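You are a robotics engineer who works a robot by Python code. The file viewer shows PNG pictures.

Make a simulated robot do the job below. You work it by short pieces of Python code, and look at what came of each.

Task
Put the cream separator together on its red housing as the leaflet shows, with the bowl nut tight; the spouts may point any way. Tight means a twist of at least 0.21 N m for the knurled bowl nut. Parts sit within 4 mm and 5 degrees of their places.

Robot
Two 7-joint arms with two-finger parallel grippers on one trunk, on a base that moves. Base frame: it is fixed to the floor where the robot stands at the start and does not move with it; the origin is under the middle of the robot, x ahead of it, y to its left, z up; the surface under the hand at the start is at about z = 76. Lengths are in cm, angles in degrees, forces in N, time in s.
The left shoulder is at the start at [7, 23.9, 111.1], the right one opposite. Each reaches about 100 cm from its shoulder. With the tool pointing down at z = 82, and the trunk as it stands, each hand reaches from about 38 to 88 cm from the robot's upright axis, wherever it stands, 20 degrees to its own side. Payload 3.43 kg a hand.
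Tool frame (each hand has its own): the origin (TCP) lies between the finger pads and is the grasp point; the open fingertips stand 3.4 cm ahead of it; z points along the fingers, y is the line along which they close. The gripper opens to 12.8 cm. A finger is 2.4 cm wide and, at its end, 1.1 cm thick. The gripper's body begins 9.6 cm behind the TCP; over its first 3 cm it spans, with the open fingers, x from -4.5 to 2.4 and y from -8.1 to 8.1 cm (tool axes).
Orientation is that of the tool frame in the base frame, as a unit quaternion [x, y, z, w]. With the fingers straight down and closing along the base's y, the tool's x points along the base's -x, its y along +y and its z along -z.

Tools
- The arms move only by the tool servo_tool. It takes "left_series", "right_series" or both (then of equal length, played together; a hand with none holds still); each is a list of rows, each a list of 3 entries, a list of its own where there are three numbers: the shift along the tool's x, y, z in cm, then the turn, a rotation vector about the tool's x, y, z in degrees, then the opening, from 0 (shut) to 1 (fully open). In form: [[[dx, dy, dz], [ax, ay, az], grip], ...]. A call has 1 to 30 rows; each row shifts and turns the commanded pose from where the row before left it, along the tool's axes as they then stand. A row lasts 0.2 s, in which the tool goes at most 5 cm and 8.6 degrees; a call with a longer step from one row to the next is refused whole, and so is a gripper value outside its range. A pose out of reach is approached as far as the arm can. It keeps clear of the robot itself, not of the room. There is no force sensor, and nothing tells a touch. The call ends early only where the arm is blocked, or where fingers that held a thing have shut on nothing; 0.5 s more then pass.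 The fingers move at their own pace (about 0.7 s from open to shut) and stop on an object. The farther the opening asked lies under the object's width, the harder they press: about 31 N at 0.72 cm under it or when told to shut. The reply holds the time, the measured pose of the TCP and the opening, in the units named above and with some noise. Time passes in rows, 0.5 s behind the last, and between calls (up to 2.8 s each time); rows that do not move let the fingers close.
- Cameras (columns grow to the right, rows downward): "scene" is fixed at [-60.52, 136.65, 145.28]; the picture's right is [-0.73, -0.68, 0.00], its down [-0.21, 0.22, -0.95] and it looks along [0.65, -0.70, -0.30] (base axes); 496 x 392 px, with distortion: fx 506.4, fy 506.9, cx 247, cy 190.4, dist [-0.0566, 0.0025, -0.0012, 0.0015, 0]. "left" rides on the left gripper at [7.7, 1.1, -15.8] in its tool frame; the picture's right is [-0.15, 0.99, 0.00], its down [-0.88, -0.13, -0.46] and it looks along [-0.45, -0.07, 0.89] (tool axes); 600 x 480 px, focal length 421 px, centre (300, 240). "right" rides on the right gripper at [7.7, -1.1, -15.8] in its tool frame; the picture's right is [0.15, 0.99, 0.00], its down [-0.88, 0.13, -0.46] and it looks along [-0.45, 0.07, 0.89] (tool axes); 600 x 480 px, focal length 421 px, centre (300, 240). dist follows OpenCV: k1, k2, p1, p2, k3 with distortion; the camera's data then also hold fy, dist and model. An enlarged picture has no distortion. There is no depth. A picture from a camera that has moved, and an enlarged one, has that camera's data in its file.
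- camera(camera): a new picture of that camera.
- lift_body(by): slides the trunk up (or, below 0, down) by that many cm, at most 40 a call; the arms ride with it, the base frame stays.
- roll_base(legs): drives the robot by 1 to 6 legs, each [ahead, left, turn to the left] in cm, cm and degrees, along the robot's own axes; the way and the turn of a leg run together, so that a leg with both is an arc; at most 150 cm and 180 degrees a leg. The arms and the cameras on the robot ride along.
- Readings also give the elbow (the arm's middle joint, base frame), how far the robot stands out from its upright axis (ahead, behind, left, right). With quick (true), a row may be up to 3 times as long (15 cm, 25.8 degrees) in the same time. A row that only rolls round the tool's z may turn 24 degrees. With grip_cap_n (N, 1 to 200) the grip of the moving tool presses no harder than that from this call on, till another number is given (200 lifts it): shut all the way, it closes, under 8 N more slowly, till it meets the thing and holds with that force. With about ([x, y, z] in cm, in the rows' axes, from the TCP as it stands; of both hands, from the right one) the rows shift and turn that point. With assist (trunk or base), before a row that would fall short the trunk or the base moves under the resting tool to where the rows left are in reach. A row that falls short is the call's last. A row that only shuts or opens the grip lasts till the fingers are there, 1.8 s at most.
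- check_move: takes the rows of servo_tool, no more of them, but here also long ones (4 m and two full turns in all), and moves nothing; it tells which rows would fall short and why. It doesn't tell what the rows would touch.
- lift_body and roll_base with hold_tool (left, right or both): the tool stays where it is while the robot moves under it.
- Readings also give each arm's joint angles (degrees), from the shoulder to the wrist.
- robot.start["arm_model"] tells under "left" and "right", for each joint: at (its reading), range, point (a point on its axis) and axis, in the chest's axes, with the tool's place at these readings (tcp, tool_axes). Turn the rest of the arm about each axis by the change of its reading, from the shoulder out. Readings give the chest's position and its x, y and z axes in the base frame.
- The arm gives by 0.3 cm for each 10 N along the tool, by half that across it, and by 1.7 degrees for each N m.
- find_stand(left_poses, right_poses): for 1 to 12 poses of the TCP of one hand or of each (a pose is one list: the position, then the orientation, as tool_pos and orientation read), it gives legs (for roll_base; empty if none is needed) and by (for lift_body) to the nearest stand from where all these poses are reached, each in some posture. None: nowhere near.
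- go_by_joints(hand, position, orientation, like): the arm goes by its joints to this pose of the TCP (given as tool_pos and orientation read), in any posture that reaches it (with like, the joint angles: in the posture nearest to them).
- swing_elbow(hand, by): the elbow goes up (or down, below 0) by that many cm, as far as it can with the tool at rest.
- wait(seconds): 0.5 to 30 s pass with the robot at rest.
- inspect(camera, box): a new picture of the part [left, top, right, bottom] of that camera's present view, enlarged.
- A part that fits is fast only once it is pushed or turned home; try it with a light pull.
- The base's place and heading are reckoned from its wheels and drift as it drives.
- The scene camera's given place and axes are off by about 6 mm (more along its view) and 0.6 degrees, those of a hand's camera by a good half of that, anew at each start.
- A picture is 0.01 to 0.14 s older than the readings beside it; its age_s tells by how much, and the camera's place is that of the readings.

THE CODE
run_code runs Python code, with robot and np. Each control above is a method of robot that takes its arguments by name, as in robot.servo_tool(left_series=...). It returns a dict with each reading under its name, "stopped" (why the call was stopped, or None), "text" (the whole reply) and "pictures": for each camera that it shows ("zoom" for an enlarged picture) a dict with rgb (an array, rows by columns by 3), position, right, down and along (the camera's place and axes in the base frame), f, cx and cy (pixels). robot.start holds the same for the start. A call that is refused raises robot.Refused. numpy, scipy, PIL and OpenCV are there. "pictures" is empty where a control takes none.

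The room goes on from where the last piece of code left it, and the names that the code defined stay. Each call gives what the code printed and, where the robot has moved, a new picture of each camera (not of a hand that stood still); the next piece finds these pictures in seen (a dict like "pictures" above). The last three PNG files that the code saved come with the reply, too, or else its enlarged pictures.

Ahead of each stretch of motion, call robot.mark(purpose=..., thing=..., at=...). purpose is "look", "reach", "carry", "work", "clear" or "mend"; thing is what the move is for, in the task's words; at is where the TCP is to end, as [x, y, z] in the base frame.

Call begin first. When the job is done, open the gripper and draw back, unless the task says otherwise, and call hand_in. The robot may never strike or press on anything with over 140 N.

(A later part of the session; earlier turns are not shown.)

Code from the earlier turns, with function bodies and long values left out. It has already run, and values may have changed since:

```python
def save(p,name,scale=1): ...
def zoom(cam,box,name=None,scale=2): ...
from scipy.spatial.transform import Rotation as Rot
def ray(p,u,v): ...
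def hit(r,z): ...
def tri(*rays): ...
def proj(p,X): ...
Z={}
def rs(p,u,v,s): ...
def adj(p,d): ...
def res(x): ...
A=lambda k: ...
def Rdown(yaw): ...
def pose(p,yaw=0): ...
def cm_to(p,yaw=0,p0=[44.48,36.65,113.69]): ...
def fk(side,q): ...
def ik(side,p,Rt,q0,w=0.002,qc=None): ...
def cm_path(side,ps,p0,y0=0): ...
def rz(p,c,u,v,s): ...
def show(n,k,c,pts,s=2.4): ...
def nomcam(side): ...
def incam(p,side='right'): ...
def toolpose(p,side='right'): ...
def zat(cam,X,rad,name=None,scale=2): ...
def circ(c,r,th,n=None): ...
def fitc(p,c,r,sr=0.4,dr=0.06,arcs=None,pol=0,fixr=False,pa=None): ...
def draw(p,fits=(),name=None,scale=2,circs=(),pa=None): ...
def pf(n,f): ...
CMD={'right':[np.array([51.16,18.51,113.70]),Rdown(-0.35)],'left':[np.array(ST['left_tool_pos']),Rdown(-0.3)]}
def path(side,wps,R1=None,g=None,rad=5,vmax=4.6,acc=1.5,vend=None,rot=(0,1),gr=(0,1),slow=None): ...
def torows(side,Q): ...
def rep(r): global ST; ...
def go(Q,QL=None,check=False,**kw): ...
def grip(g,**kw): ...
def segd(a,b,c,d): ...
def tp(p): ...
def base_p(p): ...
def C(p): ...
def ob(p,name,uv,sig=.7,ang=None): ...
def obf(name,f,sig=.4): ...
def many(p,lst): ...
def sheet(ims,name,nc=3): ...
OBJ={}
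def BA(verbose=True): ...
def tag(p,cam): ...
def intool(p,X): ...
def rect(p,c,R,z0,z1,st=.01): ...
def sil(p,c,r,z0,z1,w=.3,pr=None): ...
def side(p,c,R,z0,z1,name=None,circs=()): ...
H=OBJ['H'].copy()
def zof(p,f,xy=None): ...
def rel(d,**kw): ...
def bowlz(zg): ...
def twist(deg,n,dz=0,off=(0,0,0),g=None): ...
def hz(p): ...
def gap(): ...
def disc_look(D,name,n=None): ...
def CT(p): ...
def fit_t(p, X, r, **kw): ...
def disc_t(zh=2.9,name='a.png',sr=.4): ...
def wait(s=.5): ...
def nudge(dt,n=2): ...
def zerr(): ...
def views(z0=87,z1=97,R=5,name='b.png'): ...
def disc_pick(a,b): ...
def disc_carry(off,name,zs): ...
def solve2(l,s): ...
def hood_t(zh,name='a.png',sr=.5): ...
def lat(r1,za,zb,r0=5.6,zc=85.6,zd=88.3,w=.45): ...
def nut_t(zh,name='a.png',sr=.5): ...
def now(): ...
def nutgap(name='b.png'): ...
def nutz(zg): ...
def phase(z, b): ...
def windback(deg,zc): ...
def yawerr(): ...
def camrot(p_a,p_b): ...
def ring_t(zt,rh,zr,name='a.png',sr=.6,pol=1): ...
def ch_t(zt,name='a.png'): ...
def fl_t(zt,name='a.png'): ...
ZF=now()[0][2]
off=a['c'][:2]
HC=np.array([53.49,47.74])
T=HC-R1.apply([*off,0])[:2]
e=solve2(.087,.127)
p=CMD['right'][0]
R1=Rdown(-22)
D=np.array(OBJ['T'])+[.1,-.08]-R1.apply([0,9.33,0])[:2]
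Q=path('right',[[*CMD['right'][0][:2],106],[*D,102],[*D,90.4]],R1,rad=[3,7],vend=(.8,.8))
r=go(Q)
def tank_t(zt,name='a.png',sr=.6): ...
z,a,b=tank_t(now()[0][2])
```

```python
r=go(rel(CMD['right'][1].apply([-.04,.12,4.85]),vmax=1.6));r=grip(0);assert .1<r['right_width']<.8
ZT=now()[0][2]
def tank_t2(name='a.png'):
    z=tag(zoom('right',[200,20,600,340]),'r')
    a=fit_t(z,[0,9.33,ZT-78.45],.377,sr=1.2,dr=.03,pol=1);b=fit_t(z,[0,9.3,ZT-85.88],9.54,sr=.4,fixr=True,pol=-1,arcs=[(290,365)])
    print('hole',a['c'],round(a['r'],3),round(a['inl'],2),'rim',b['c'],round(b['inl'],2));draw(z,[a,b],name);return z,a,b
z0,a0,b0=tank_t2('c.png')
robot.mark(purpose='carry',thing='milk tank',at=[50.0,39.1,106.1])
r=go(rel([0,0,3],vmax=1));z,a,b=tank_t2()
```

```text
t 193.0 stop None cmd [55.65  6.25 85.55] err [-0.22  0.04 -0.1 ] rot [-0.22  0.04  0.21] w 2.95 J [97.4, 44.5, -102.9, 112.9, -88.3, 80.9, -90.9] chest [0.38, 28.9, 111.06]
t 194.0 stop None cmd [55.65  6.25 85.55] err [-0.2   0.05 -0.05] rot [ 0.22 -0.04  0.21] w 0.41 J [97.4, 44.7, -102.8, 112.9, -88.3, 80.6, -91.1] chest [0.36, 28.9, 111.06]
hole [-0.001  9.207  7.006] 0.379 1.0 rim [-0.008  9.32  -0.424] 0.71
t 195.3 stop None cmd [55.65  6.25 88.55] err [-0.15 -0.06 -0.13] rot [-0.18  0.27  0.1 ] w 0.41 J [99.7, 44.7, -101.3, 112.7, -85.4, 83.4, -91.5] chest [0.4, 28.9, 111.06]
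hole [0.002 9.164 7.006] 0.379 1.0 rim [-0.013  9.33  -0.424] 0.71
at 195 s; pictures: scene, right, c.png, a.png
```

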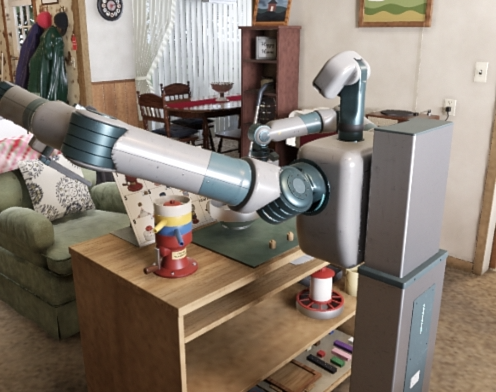

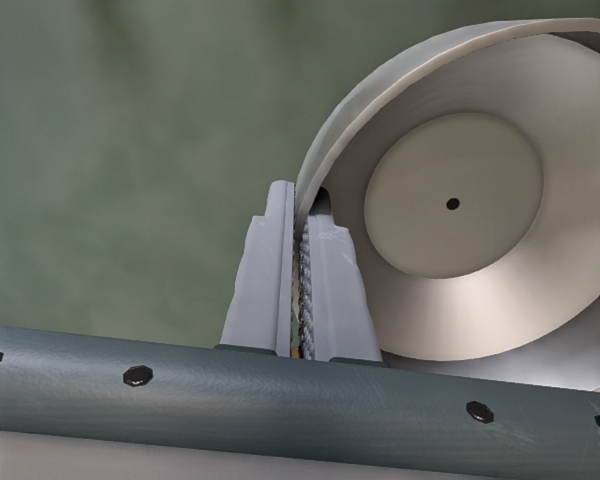

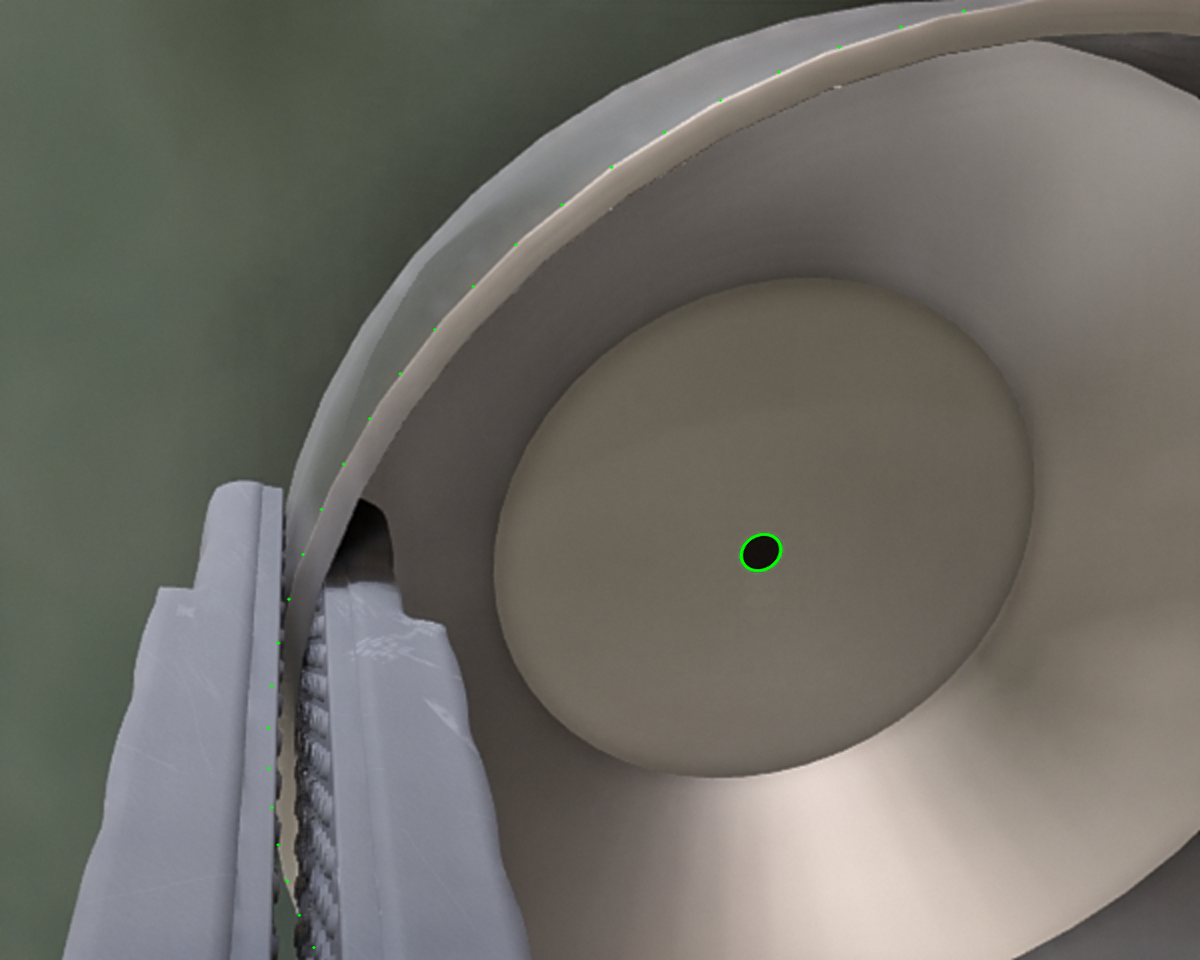

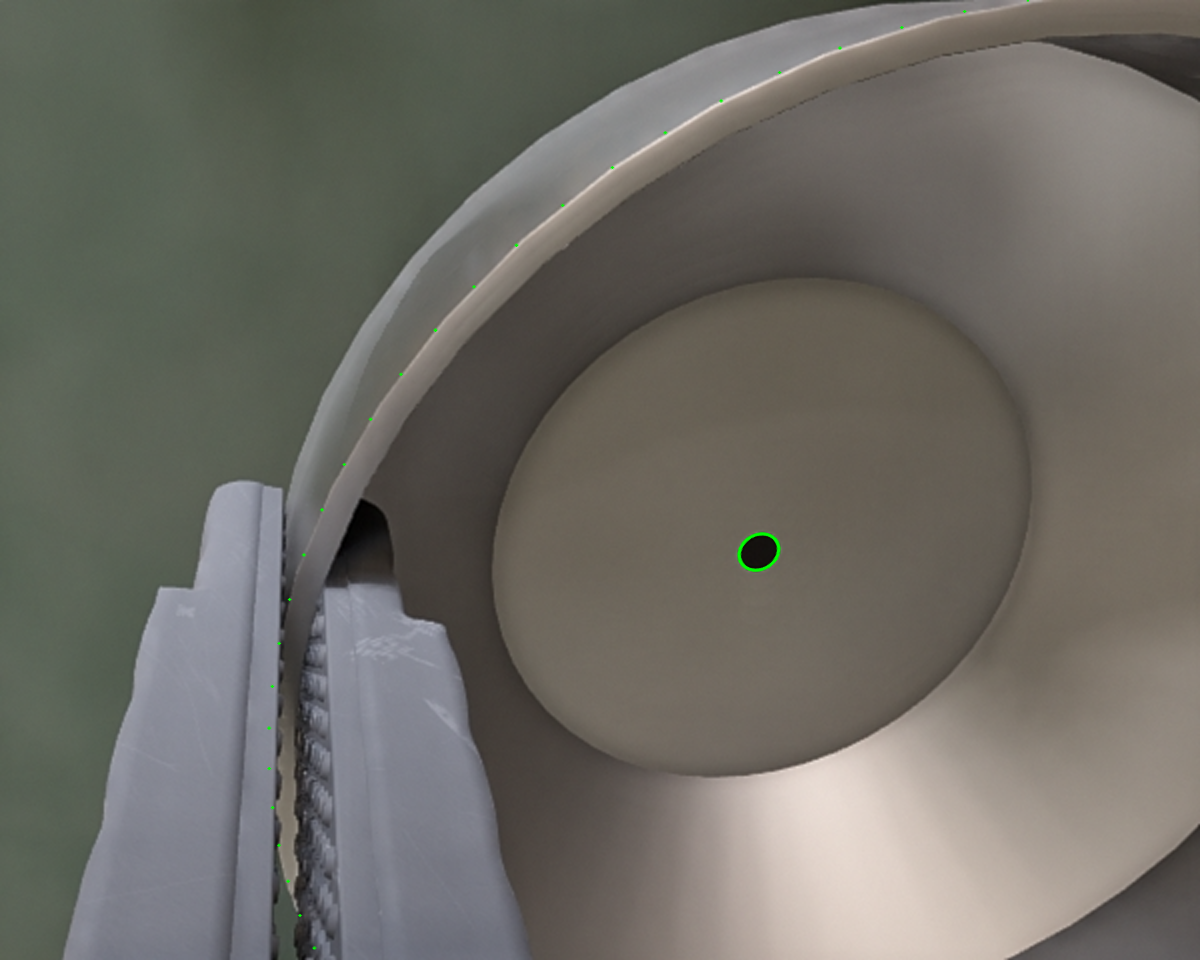

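```python
R1=Rdown(-22)*Rot.from_euler('x',-.9,degrees=True);FOOT=np.array([0,9.21,8.65])
T=np.array([53.52,47.78,99.55])-R1.apply(FOOT);p=CMD['right'][0];print(T)
Q=path('right',[[*p[:2],T[2]+1.8],T+[0,0,2.8],T],R1,rad=[9,2],vmax=3.5,acc=.9,vend=(1,.7),rot=(.1,.6))
assert go(Q,check=True);r=go(Q)
z,a,b=tank_t2();zl,zs=views(91,113,10.5)
zl2=zat('left',[*H,98],7.5);zs2=zat('scene',[*H,98],7);sheet([side(zl2,H,7,92,104),side(zs2,H,7,92,104)],'c.png',2)
```

```text
[ 50.019  39.116 108.054]
20 every row is in reach
t 200.4 stop None cmd [ 50.02  39.12 108.05] err [-0.2   0.12 -0.27] rot [-0.16  0.2   0.21] w 0.41 J [116.8, 3.8, -91.0, 92.4, -63.6, 88.8, -70.2] chest [0.37, 28.89, 111.13]
hole [0.006 9.16  7.006] 0.38 1.0 rim [-0.024  9.326 -0.424] 0.74
at 200 s; pictures: scene, right, a.png, b.png, c.png
```

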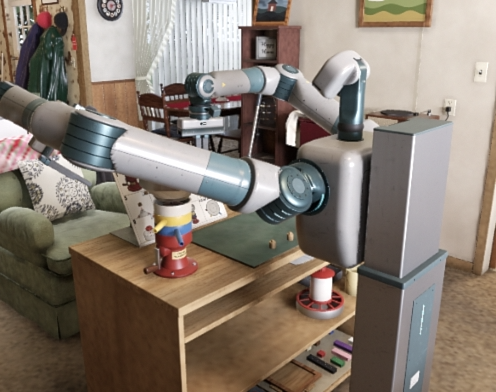

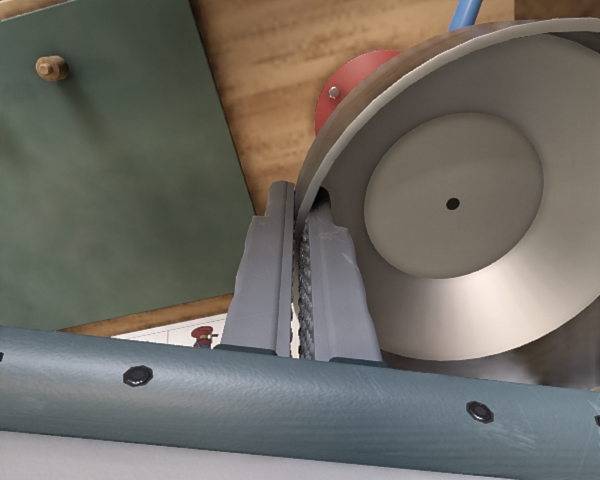

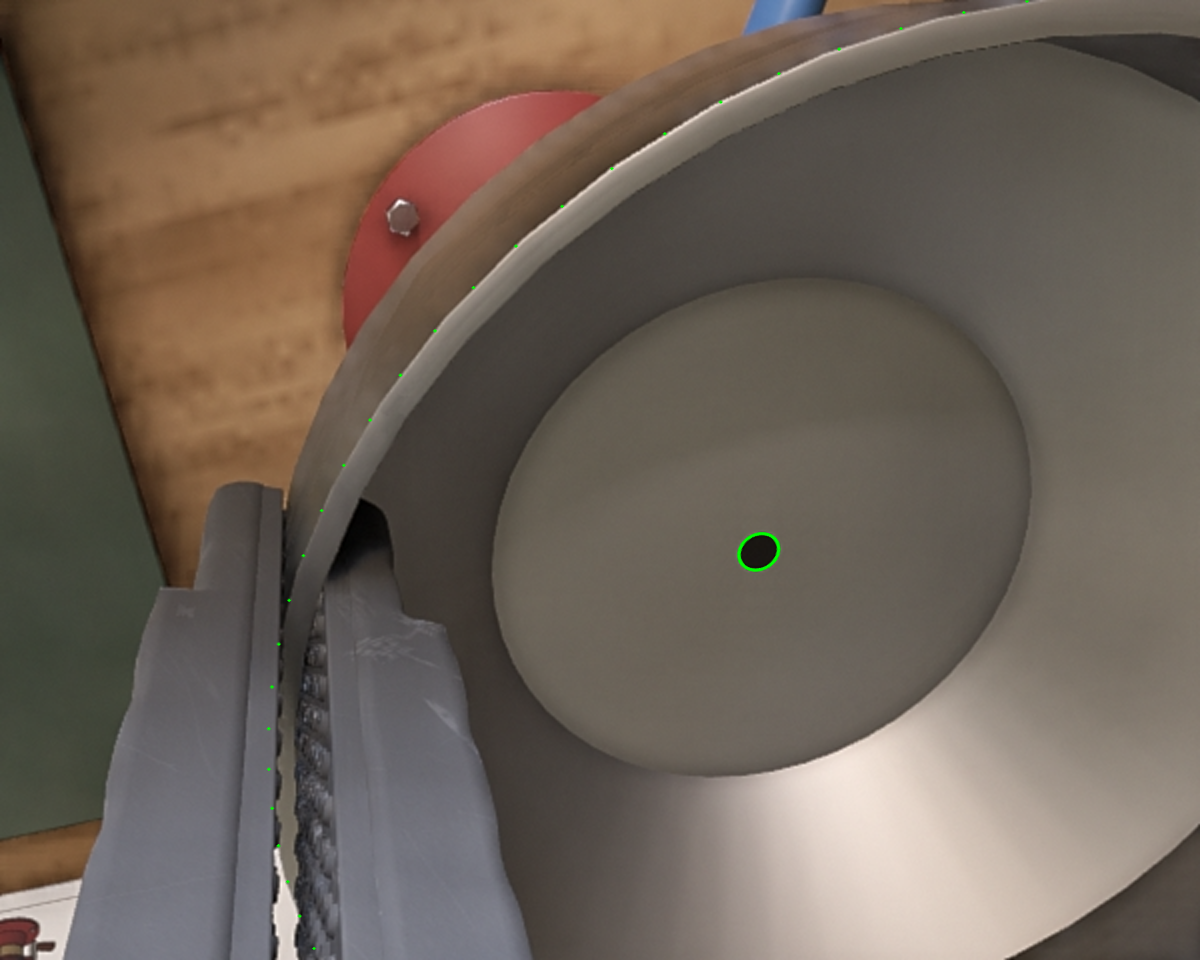

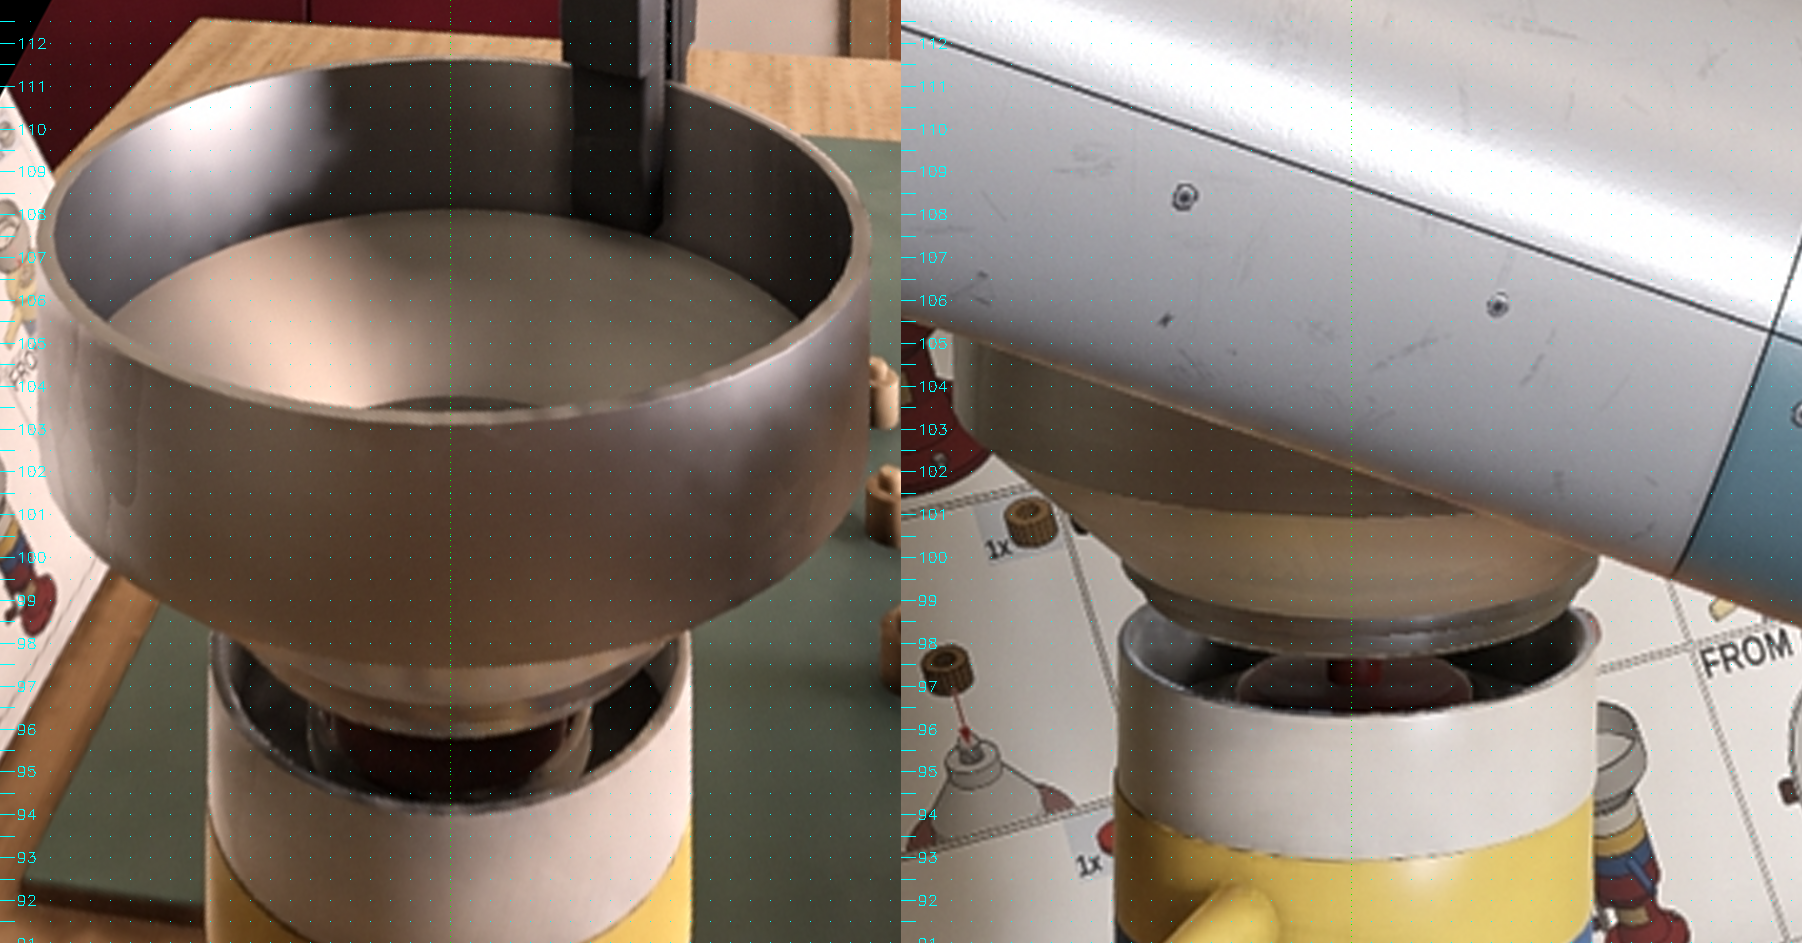

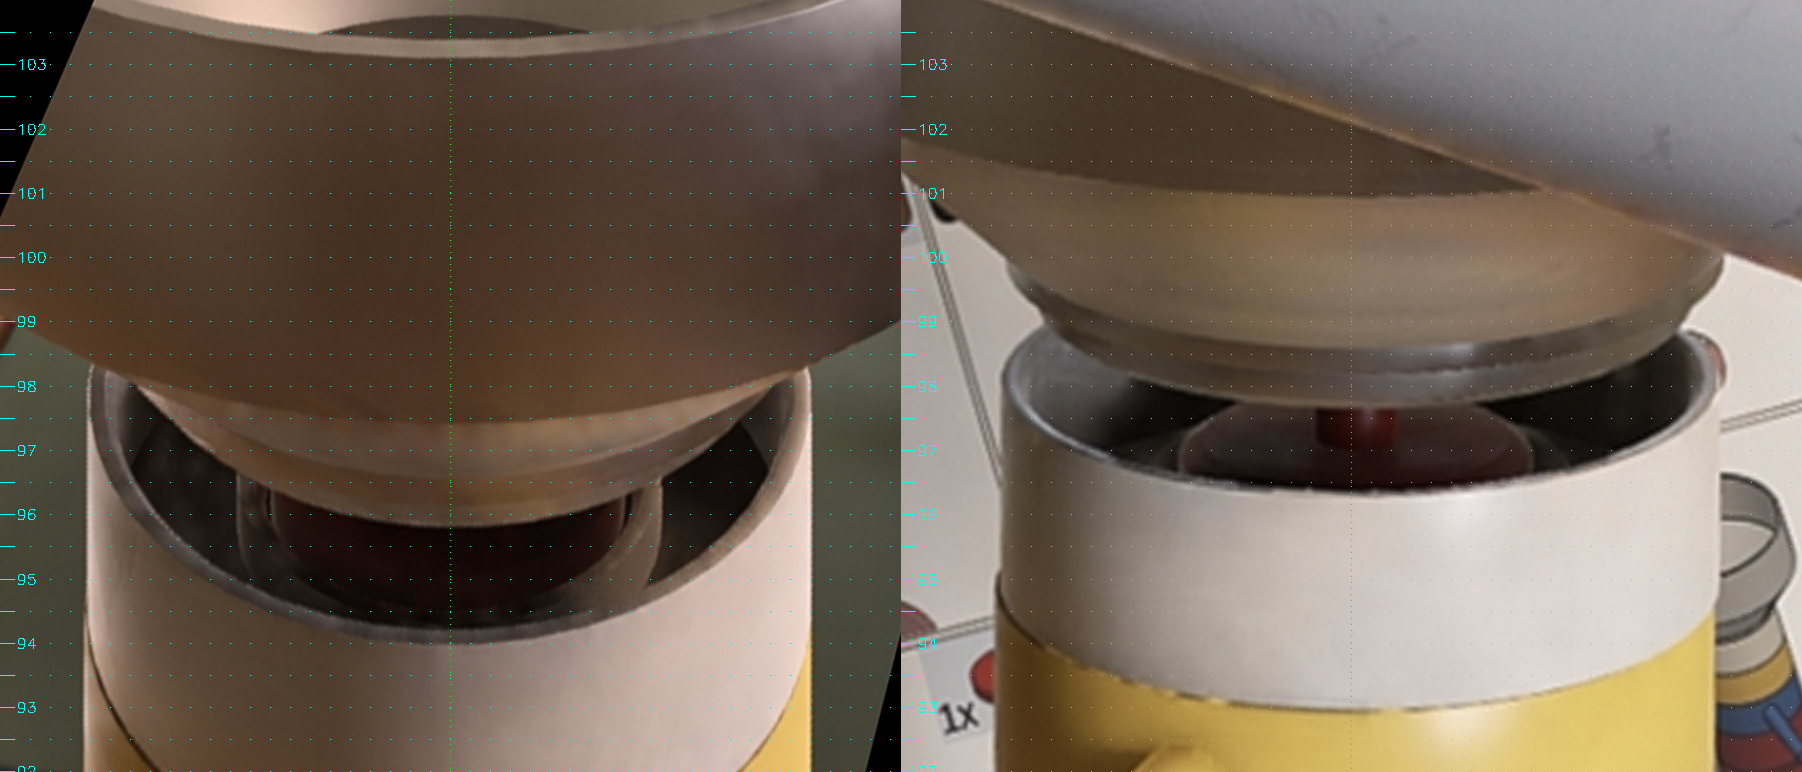

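```python
robot.mark(purpose='carry',thing='milk tank',at=[50,39.1,106.0])
e=solve2(.08,.07);p=CMD['right'][0].copy();print(e,p)
r=go(path('right',[p+[-e[0],-e[1],-.5],p+[-e[0],-e[1],-2.1]],vmax=.5,rad=.2))
print(CMD['right'][0])
try: print(zerr())
except Exception as ex: print(ex)
views(92,104,7)
```

```text
[-0.076 -0.029] [ 50.019  39.116 108.054]
t 201.7 stop None cmd [ 50.1   39.14 105.95] err [-0.18  0.01  0.06] rot [ 0.13 -0.09  0.21] w 0.41 J [115.5, 3.9, -91.9, 93.9, -65.2, 87.2, -69.4] chest [0.37, 28.88, 111.13]
[ 50.095  39.145 105.954]
0.05573152147550786
at 202 s; pictures: scene, right, b.png
```

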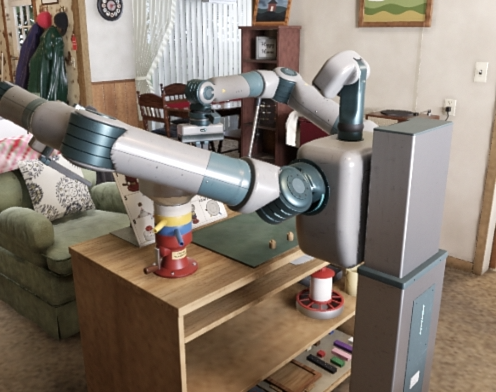

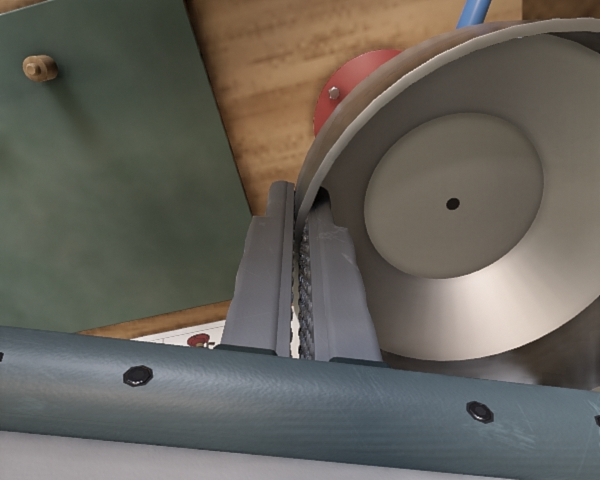

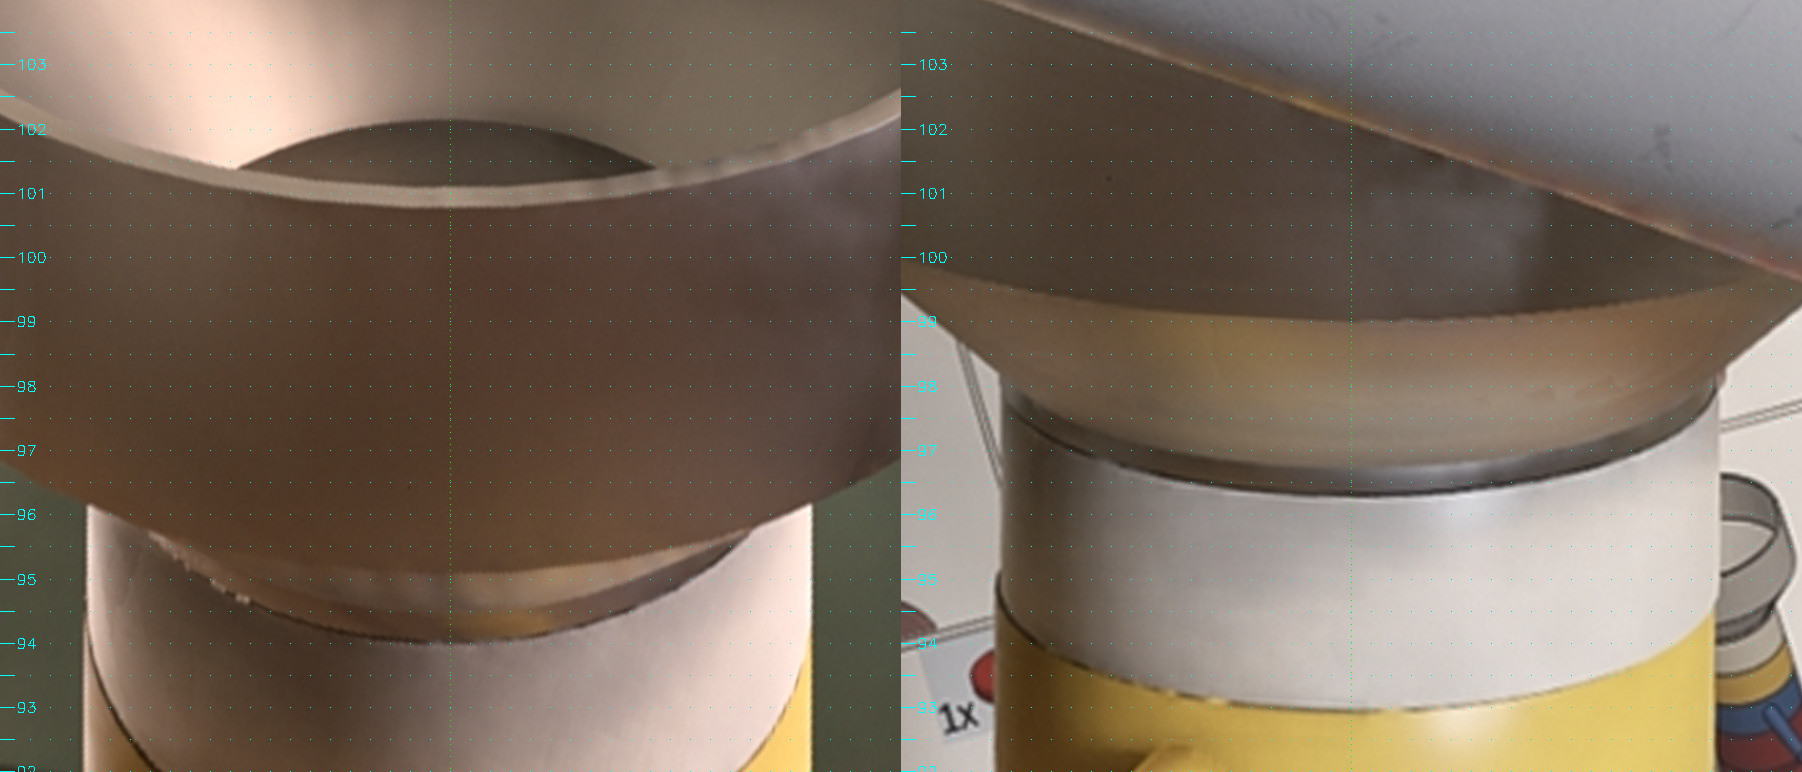

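```python
robot.mark(purpose='clear',thing='milk tank',at=[42,22,116])
grip(3/12.8)
p=CMD['right'][0].copy()
r=go(path('right',[p+[0,0,8.5],np.array([42,22,116.])],rad=1.5))
views(76,110,14)
```

```text
t 202.3 stop None cmd [ 50.1   39.14 105.95] err [-0.21  0.03  0.01] rot [ 0.13 -0.09  0.21] w 3.02 J [115.3, 3.9, -92.0, 93.9, -65.4, 87.1, -69.4] chest [0.36, 28.88, 111.13]
t 204.6 stop None cmd [ 42.  22. 116.] err [-0.06  0.24 -0.18] rot [ 0.25 -0.11  0.21] w 3.02 J [124.8, 26.6, -83.8, 113.9, -53.1, 94.9, -67.5] chest [0.23, 29.02, 110.96]
at 205 s; pictures: scene, right, b.png
```

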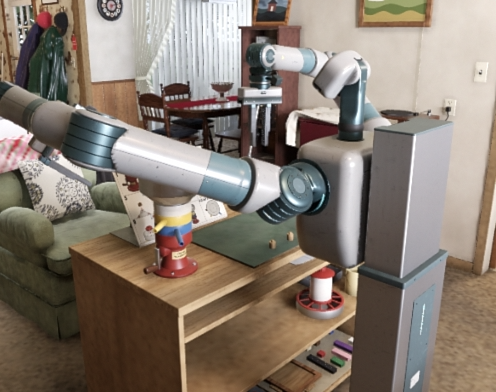

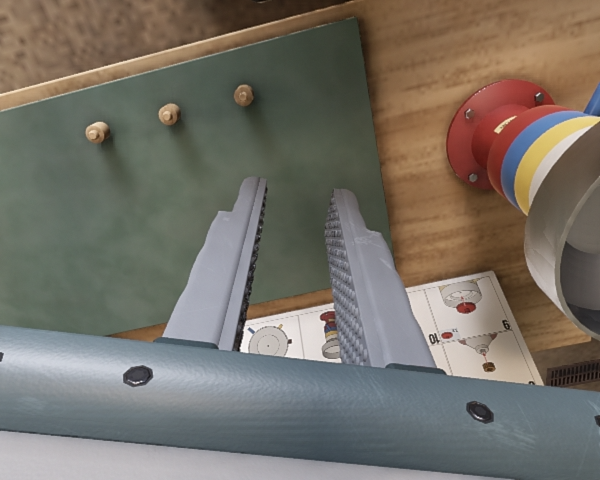

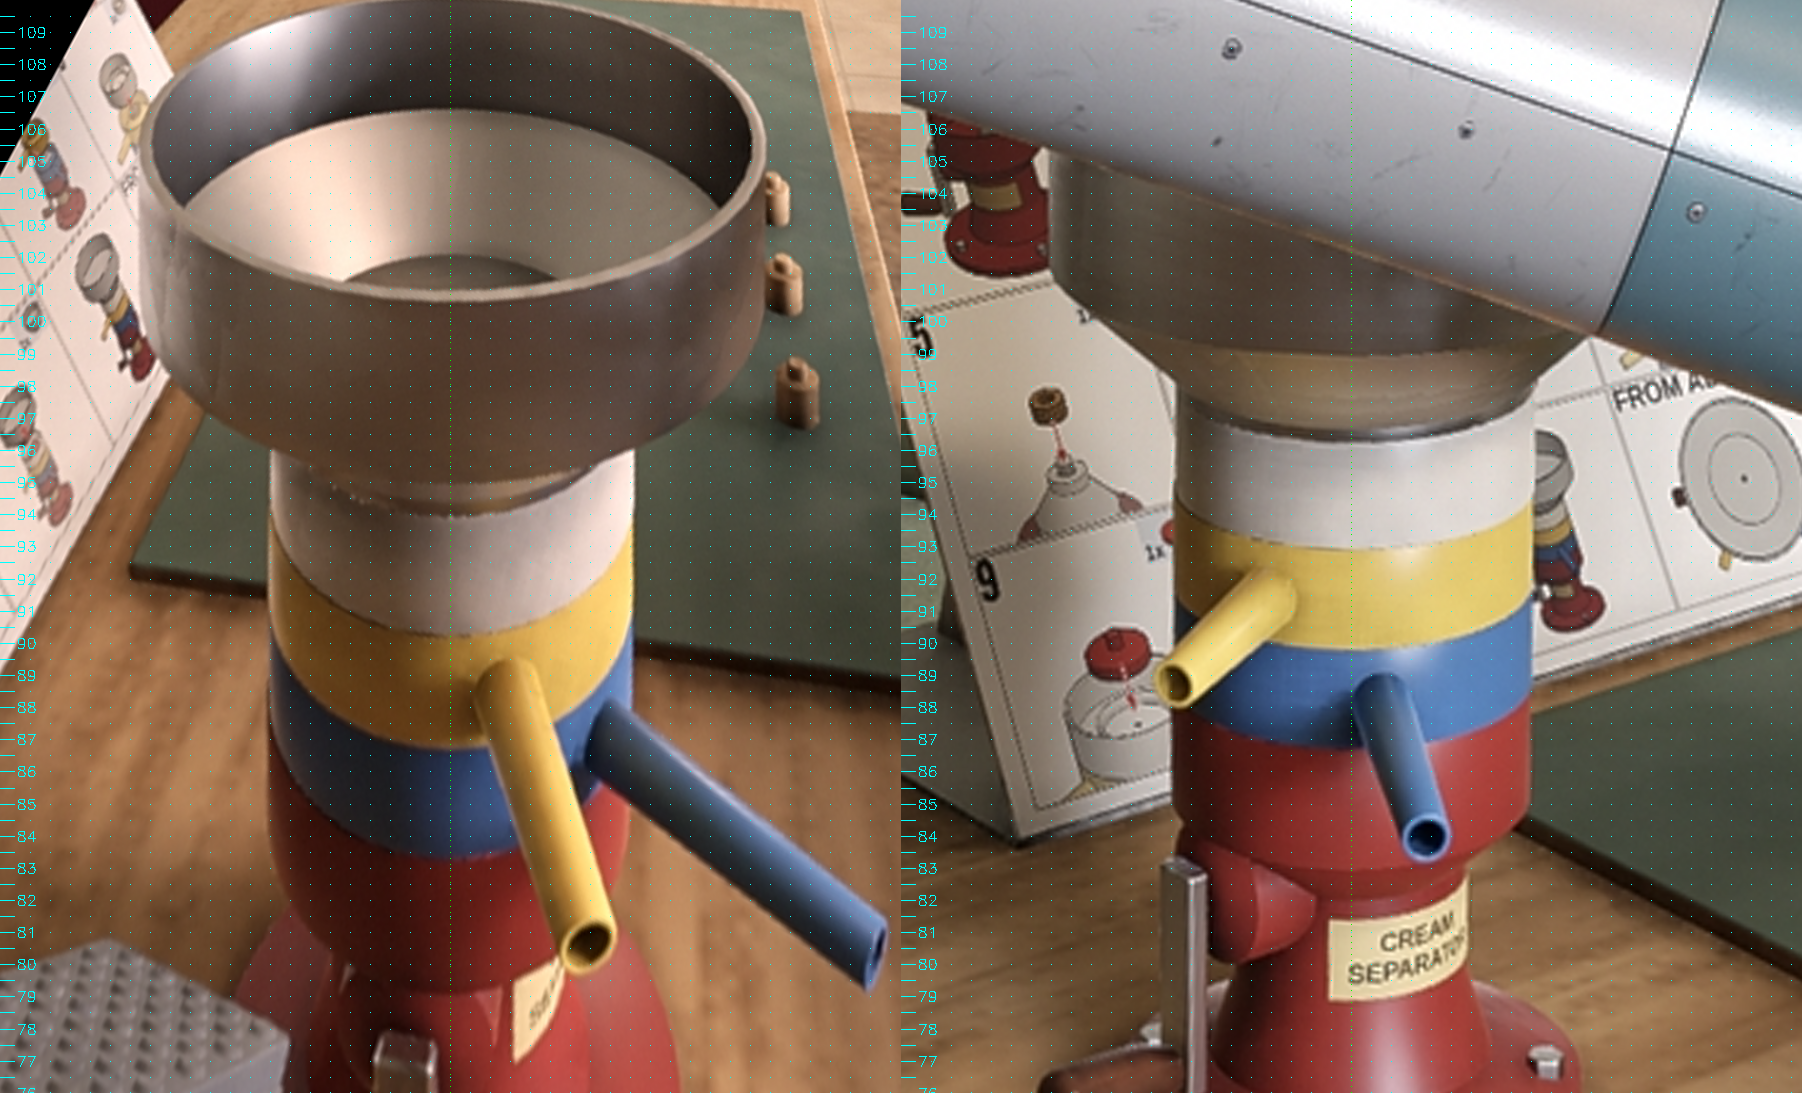

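```python
views(92,104,7)
from PIL import Image
Image.fromarray(robot.camera(camera='left')['pictures']['left']['rgb']).save('a.png')
```

```text
at 205 s; pictures: b.png, a.png
```

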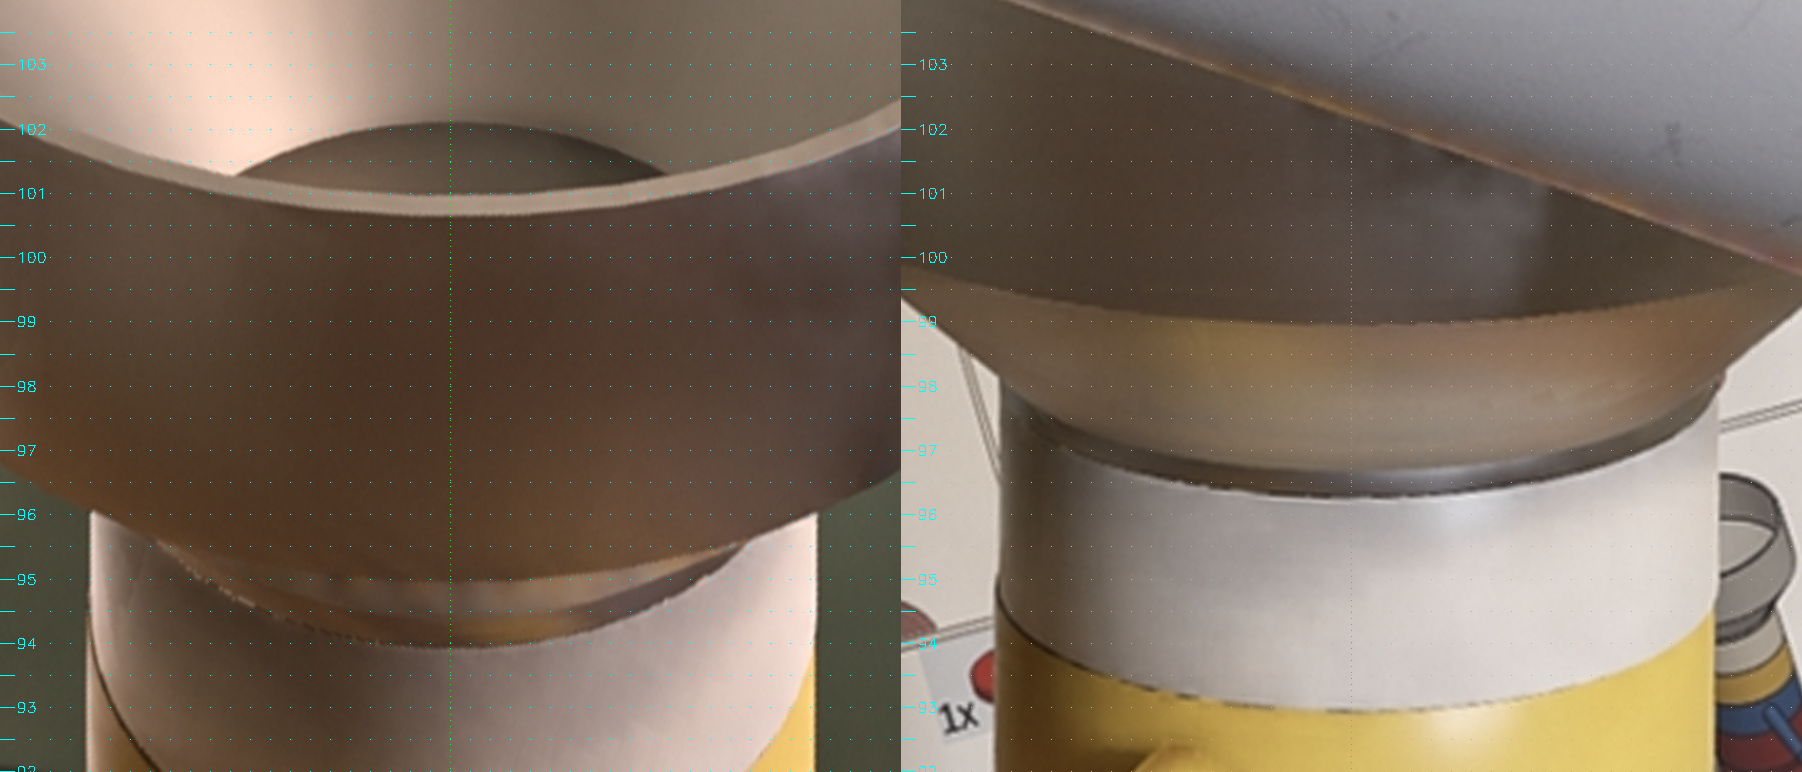

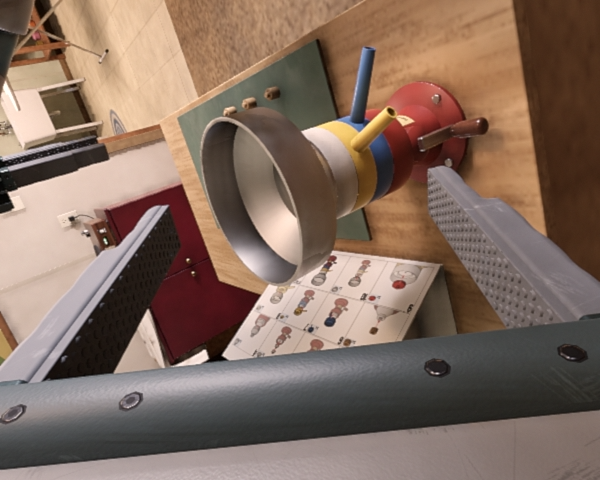

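Request:
hand_in()

```text
Handed in.
```

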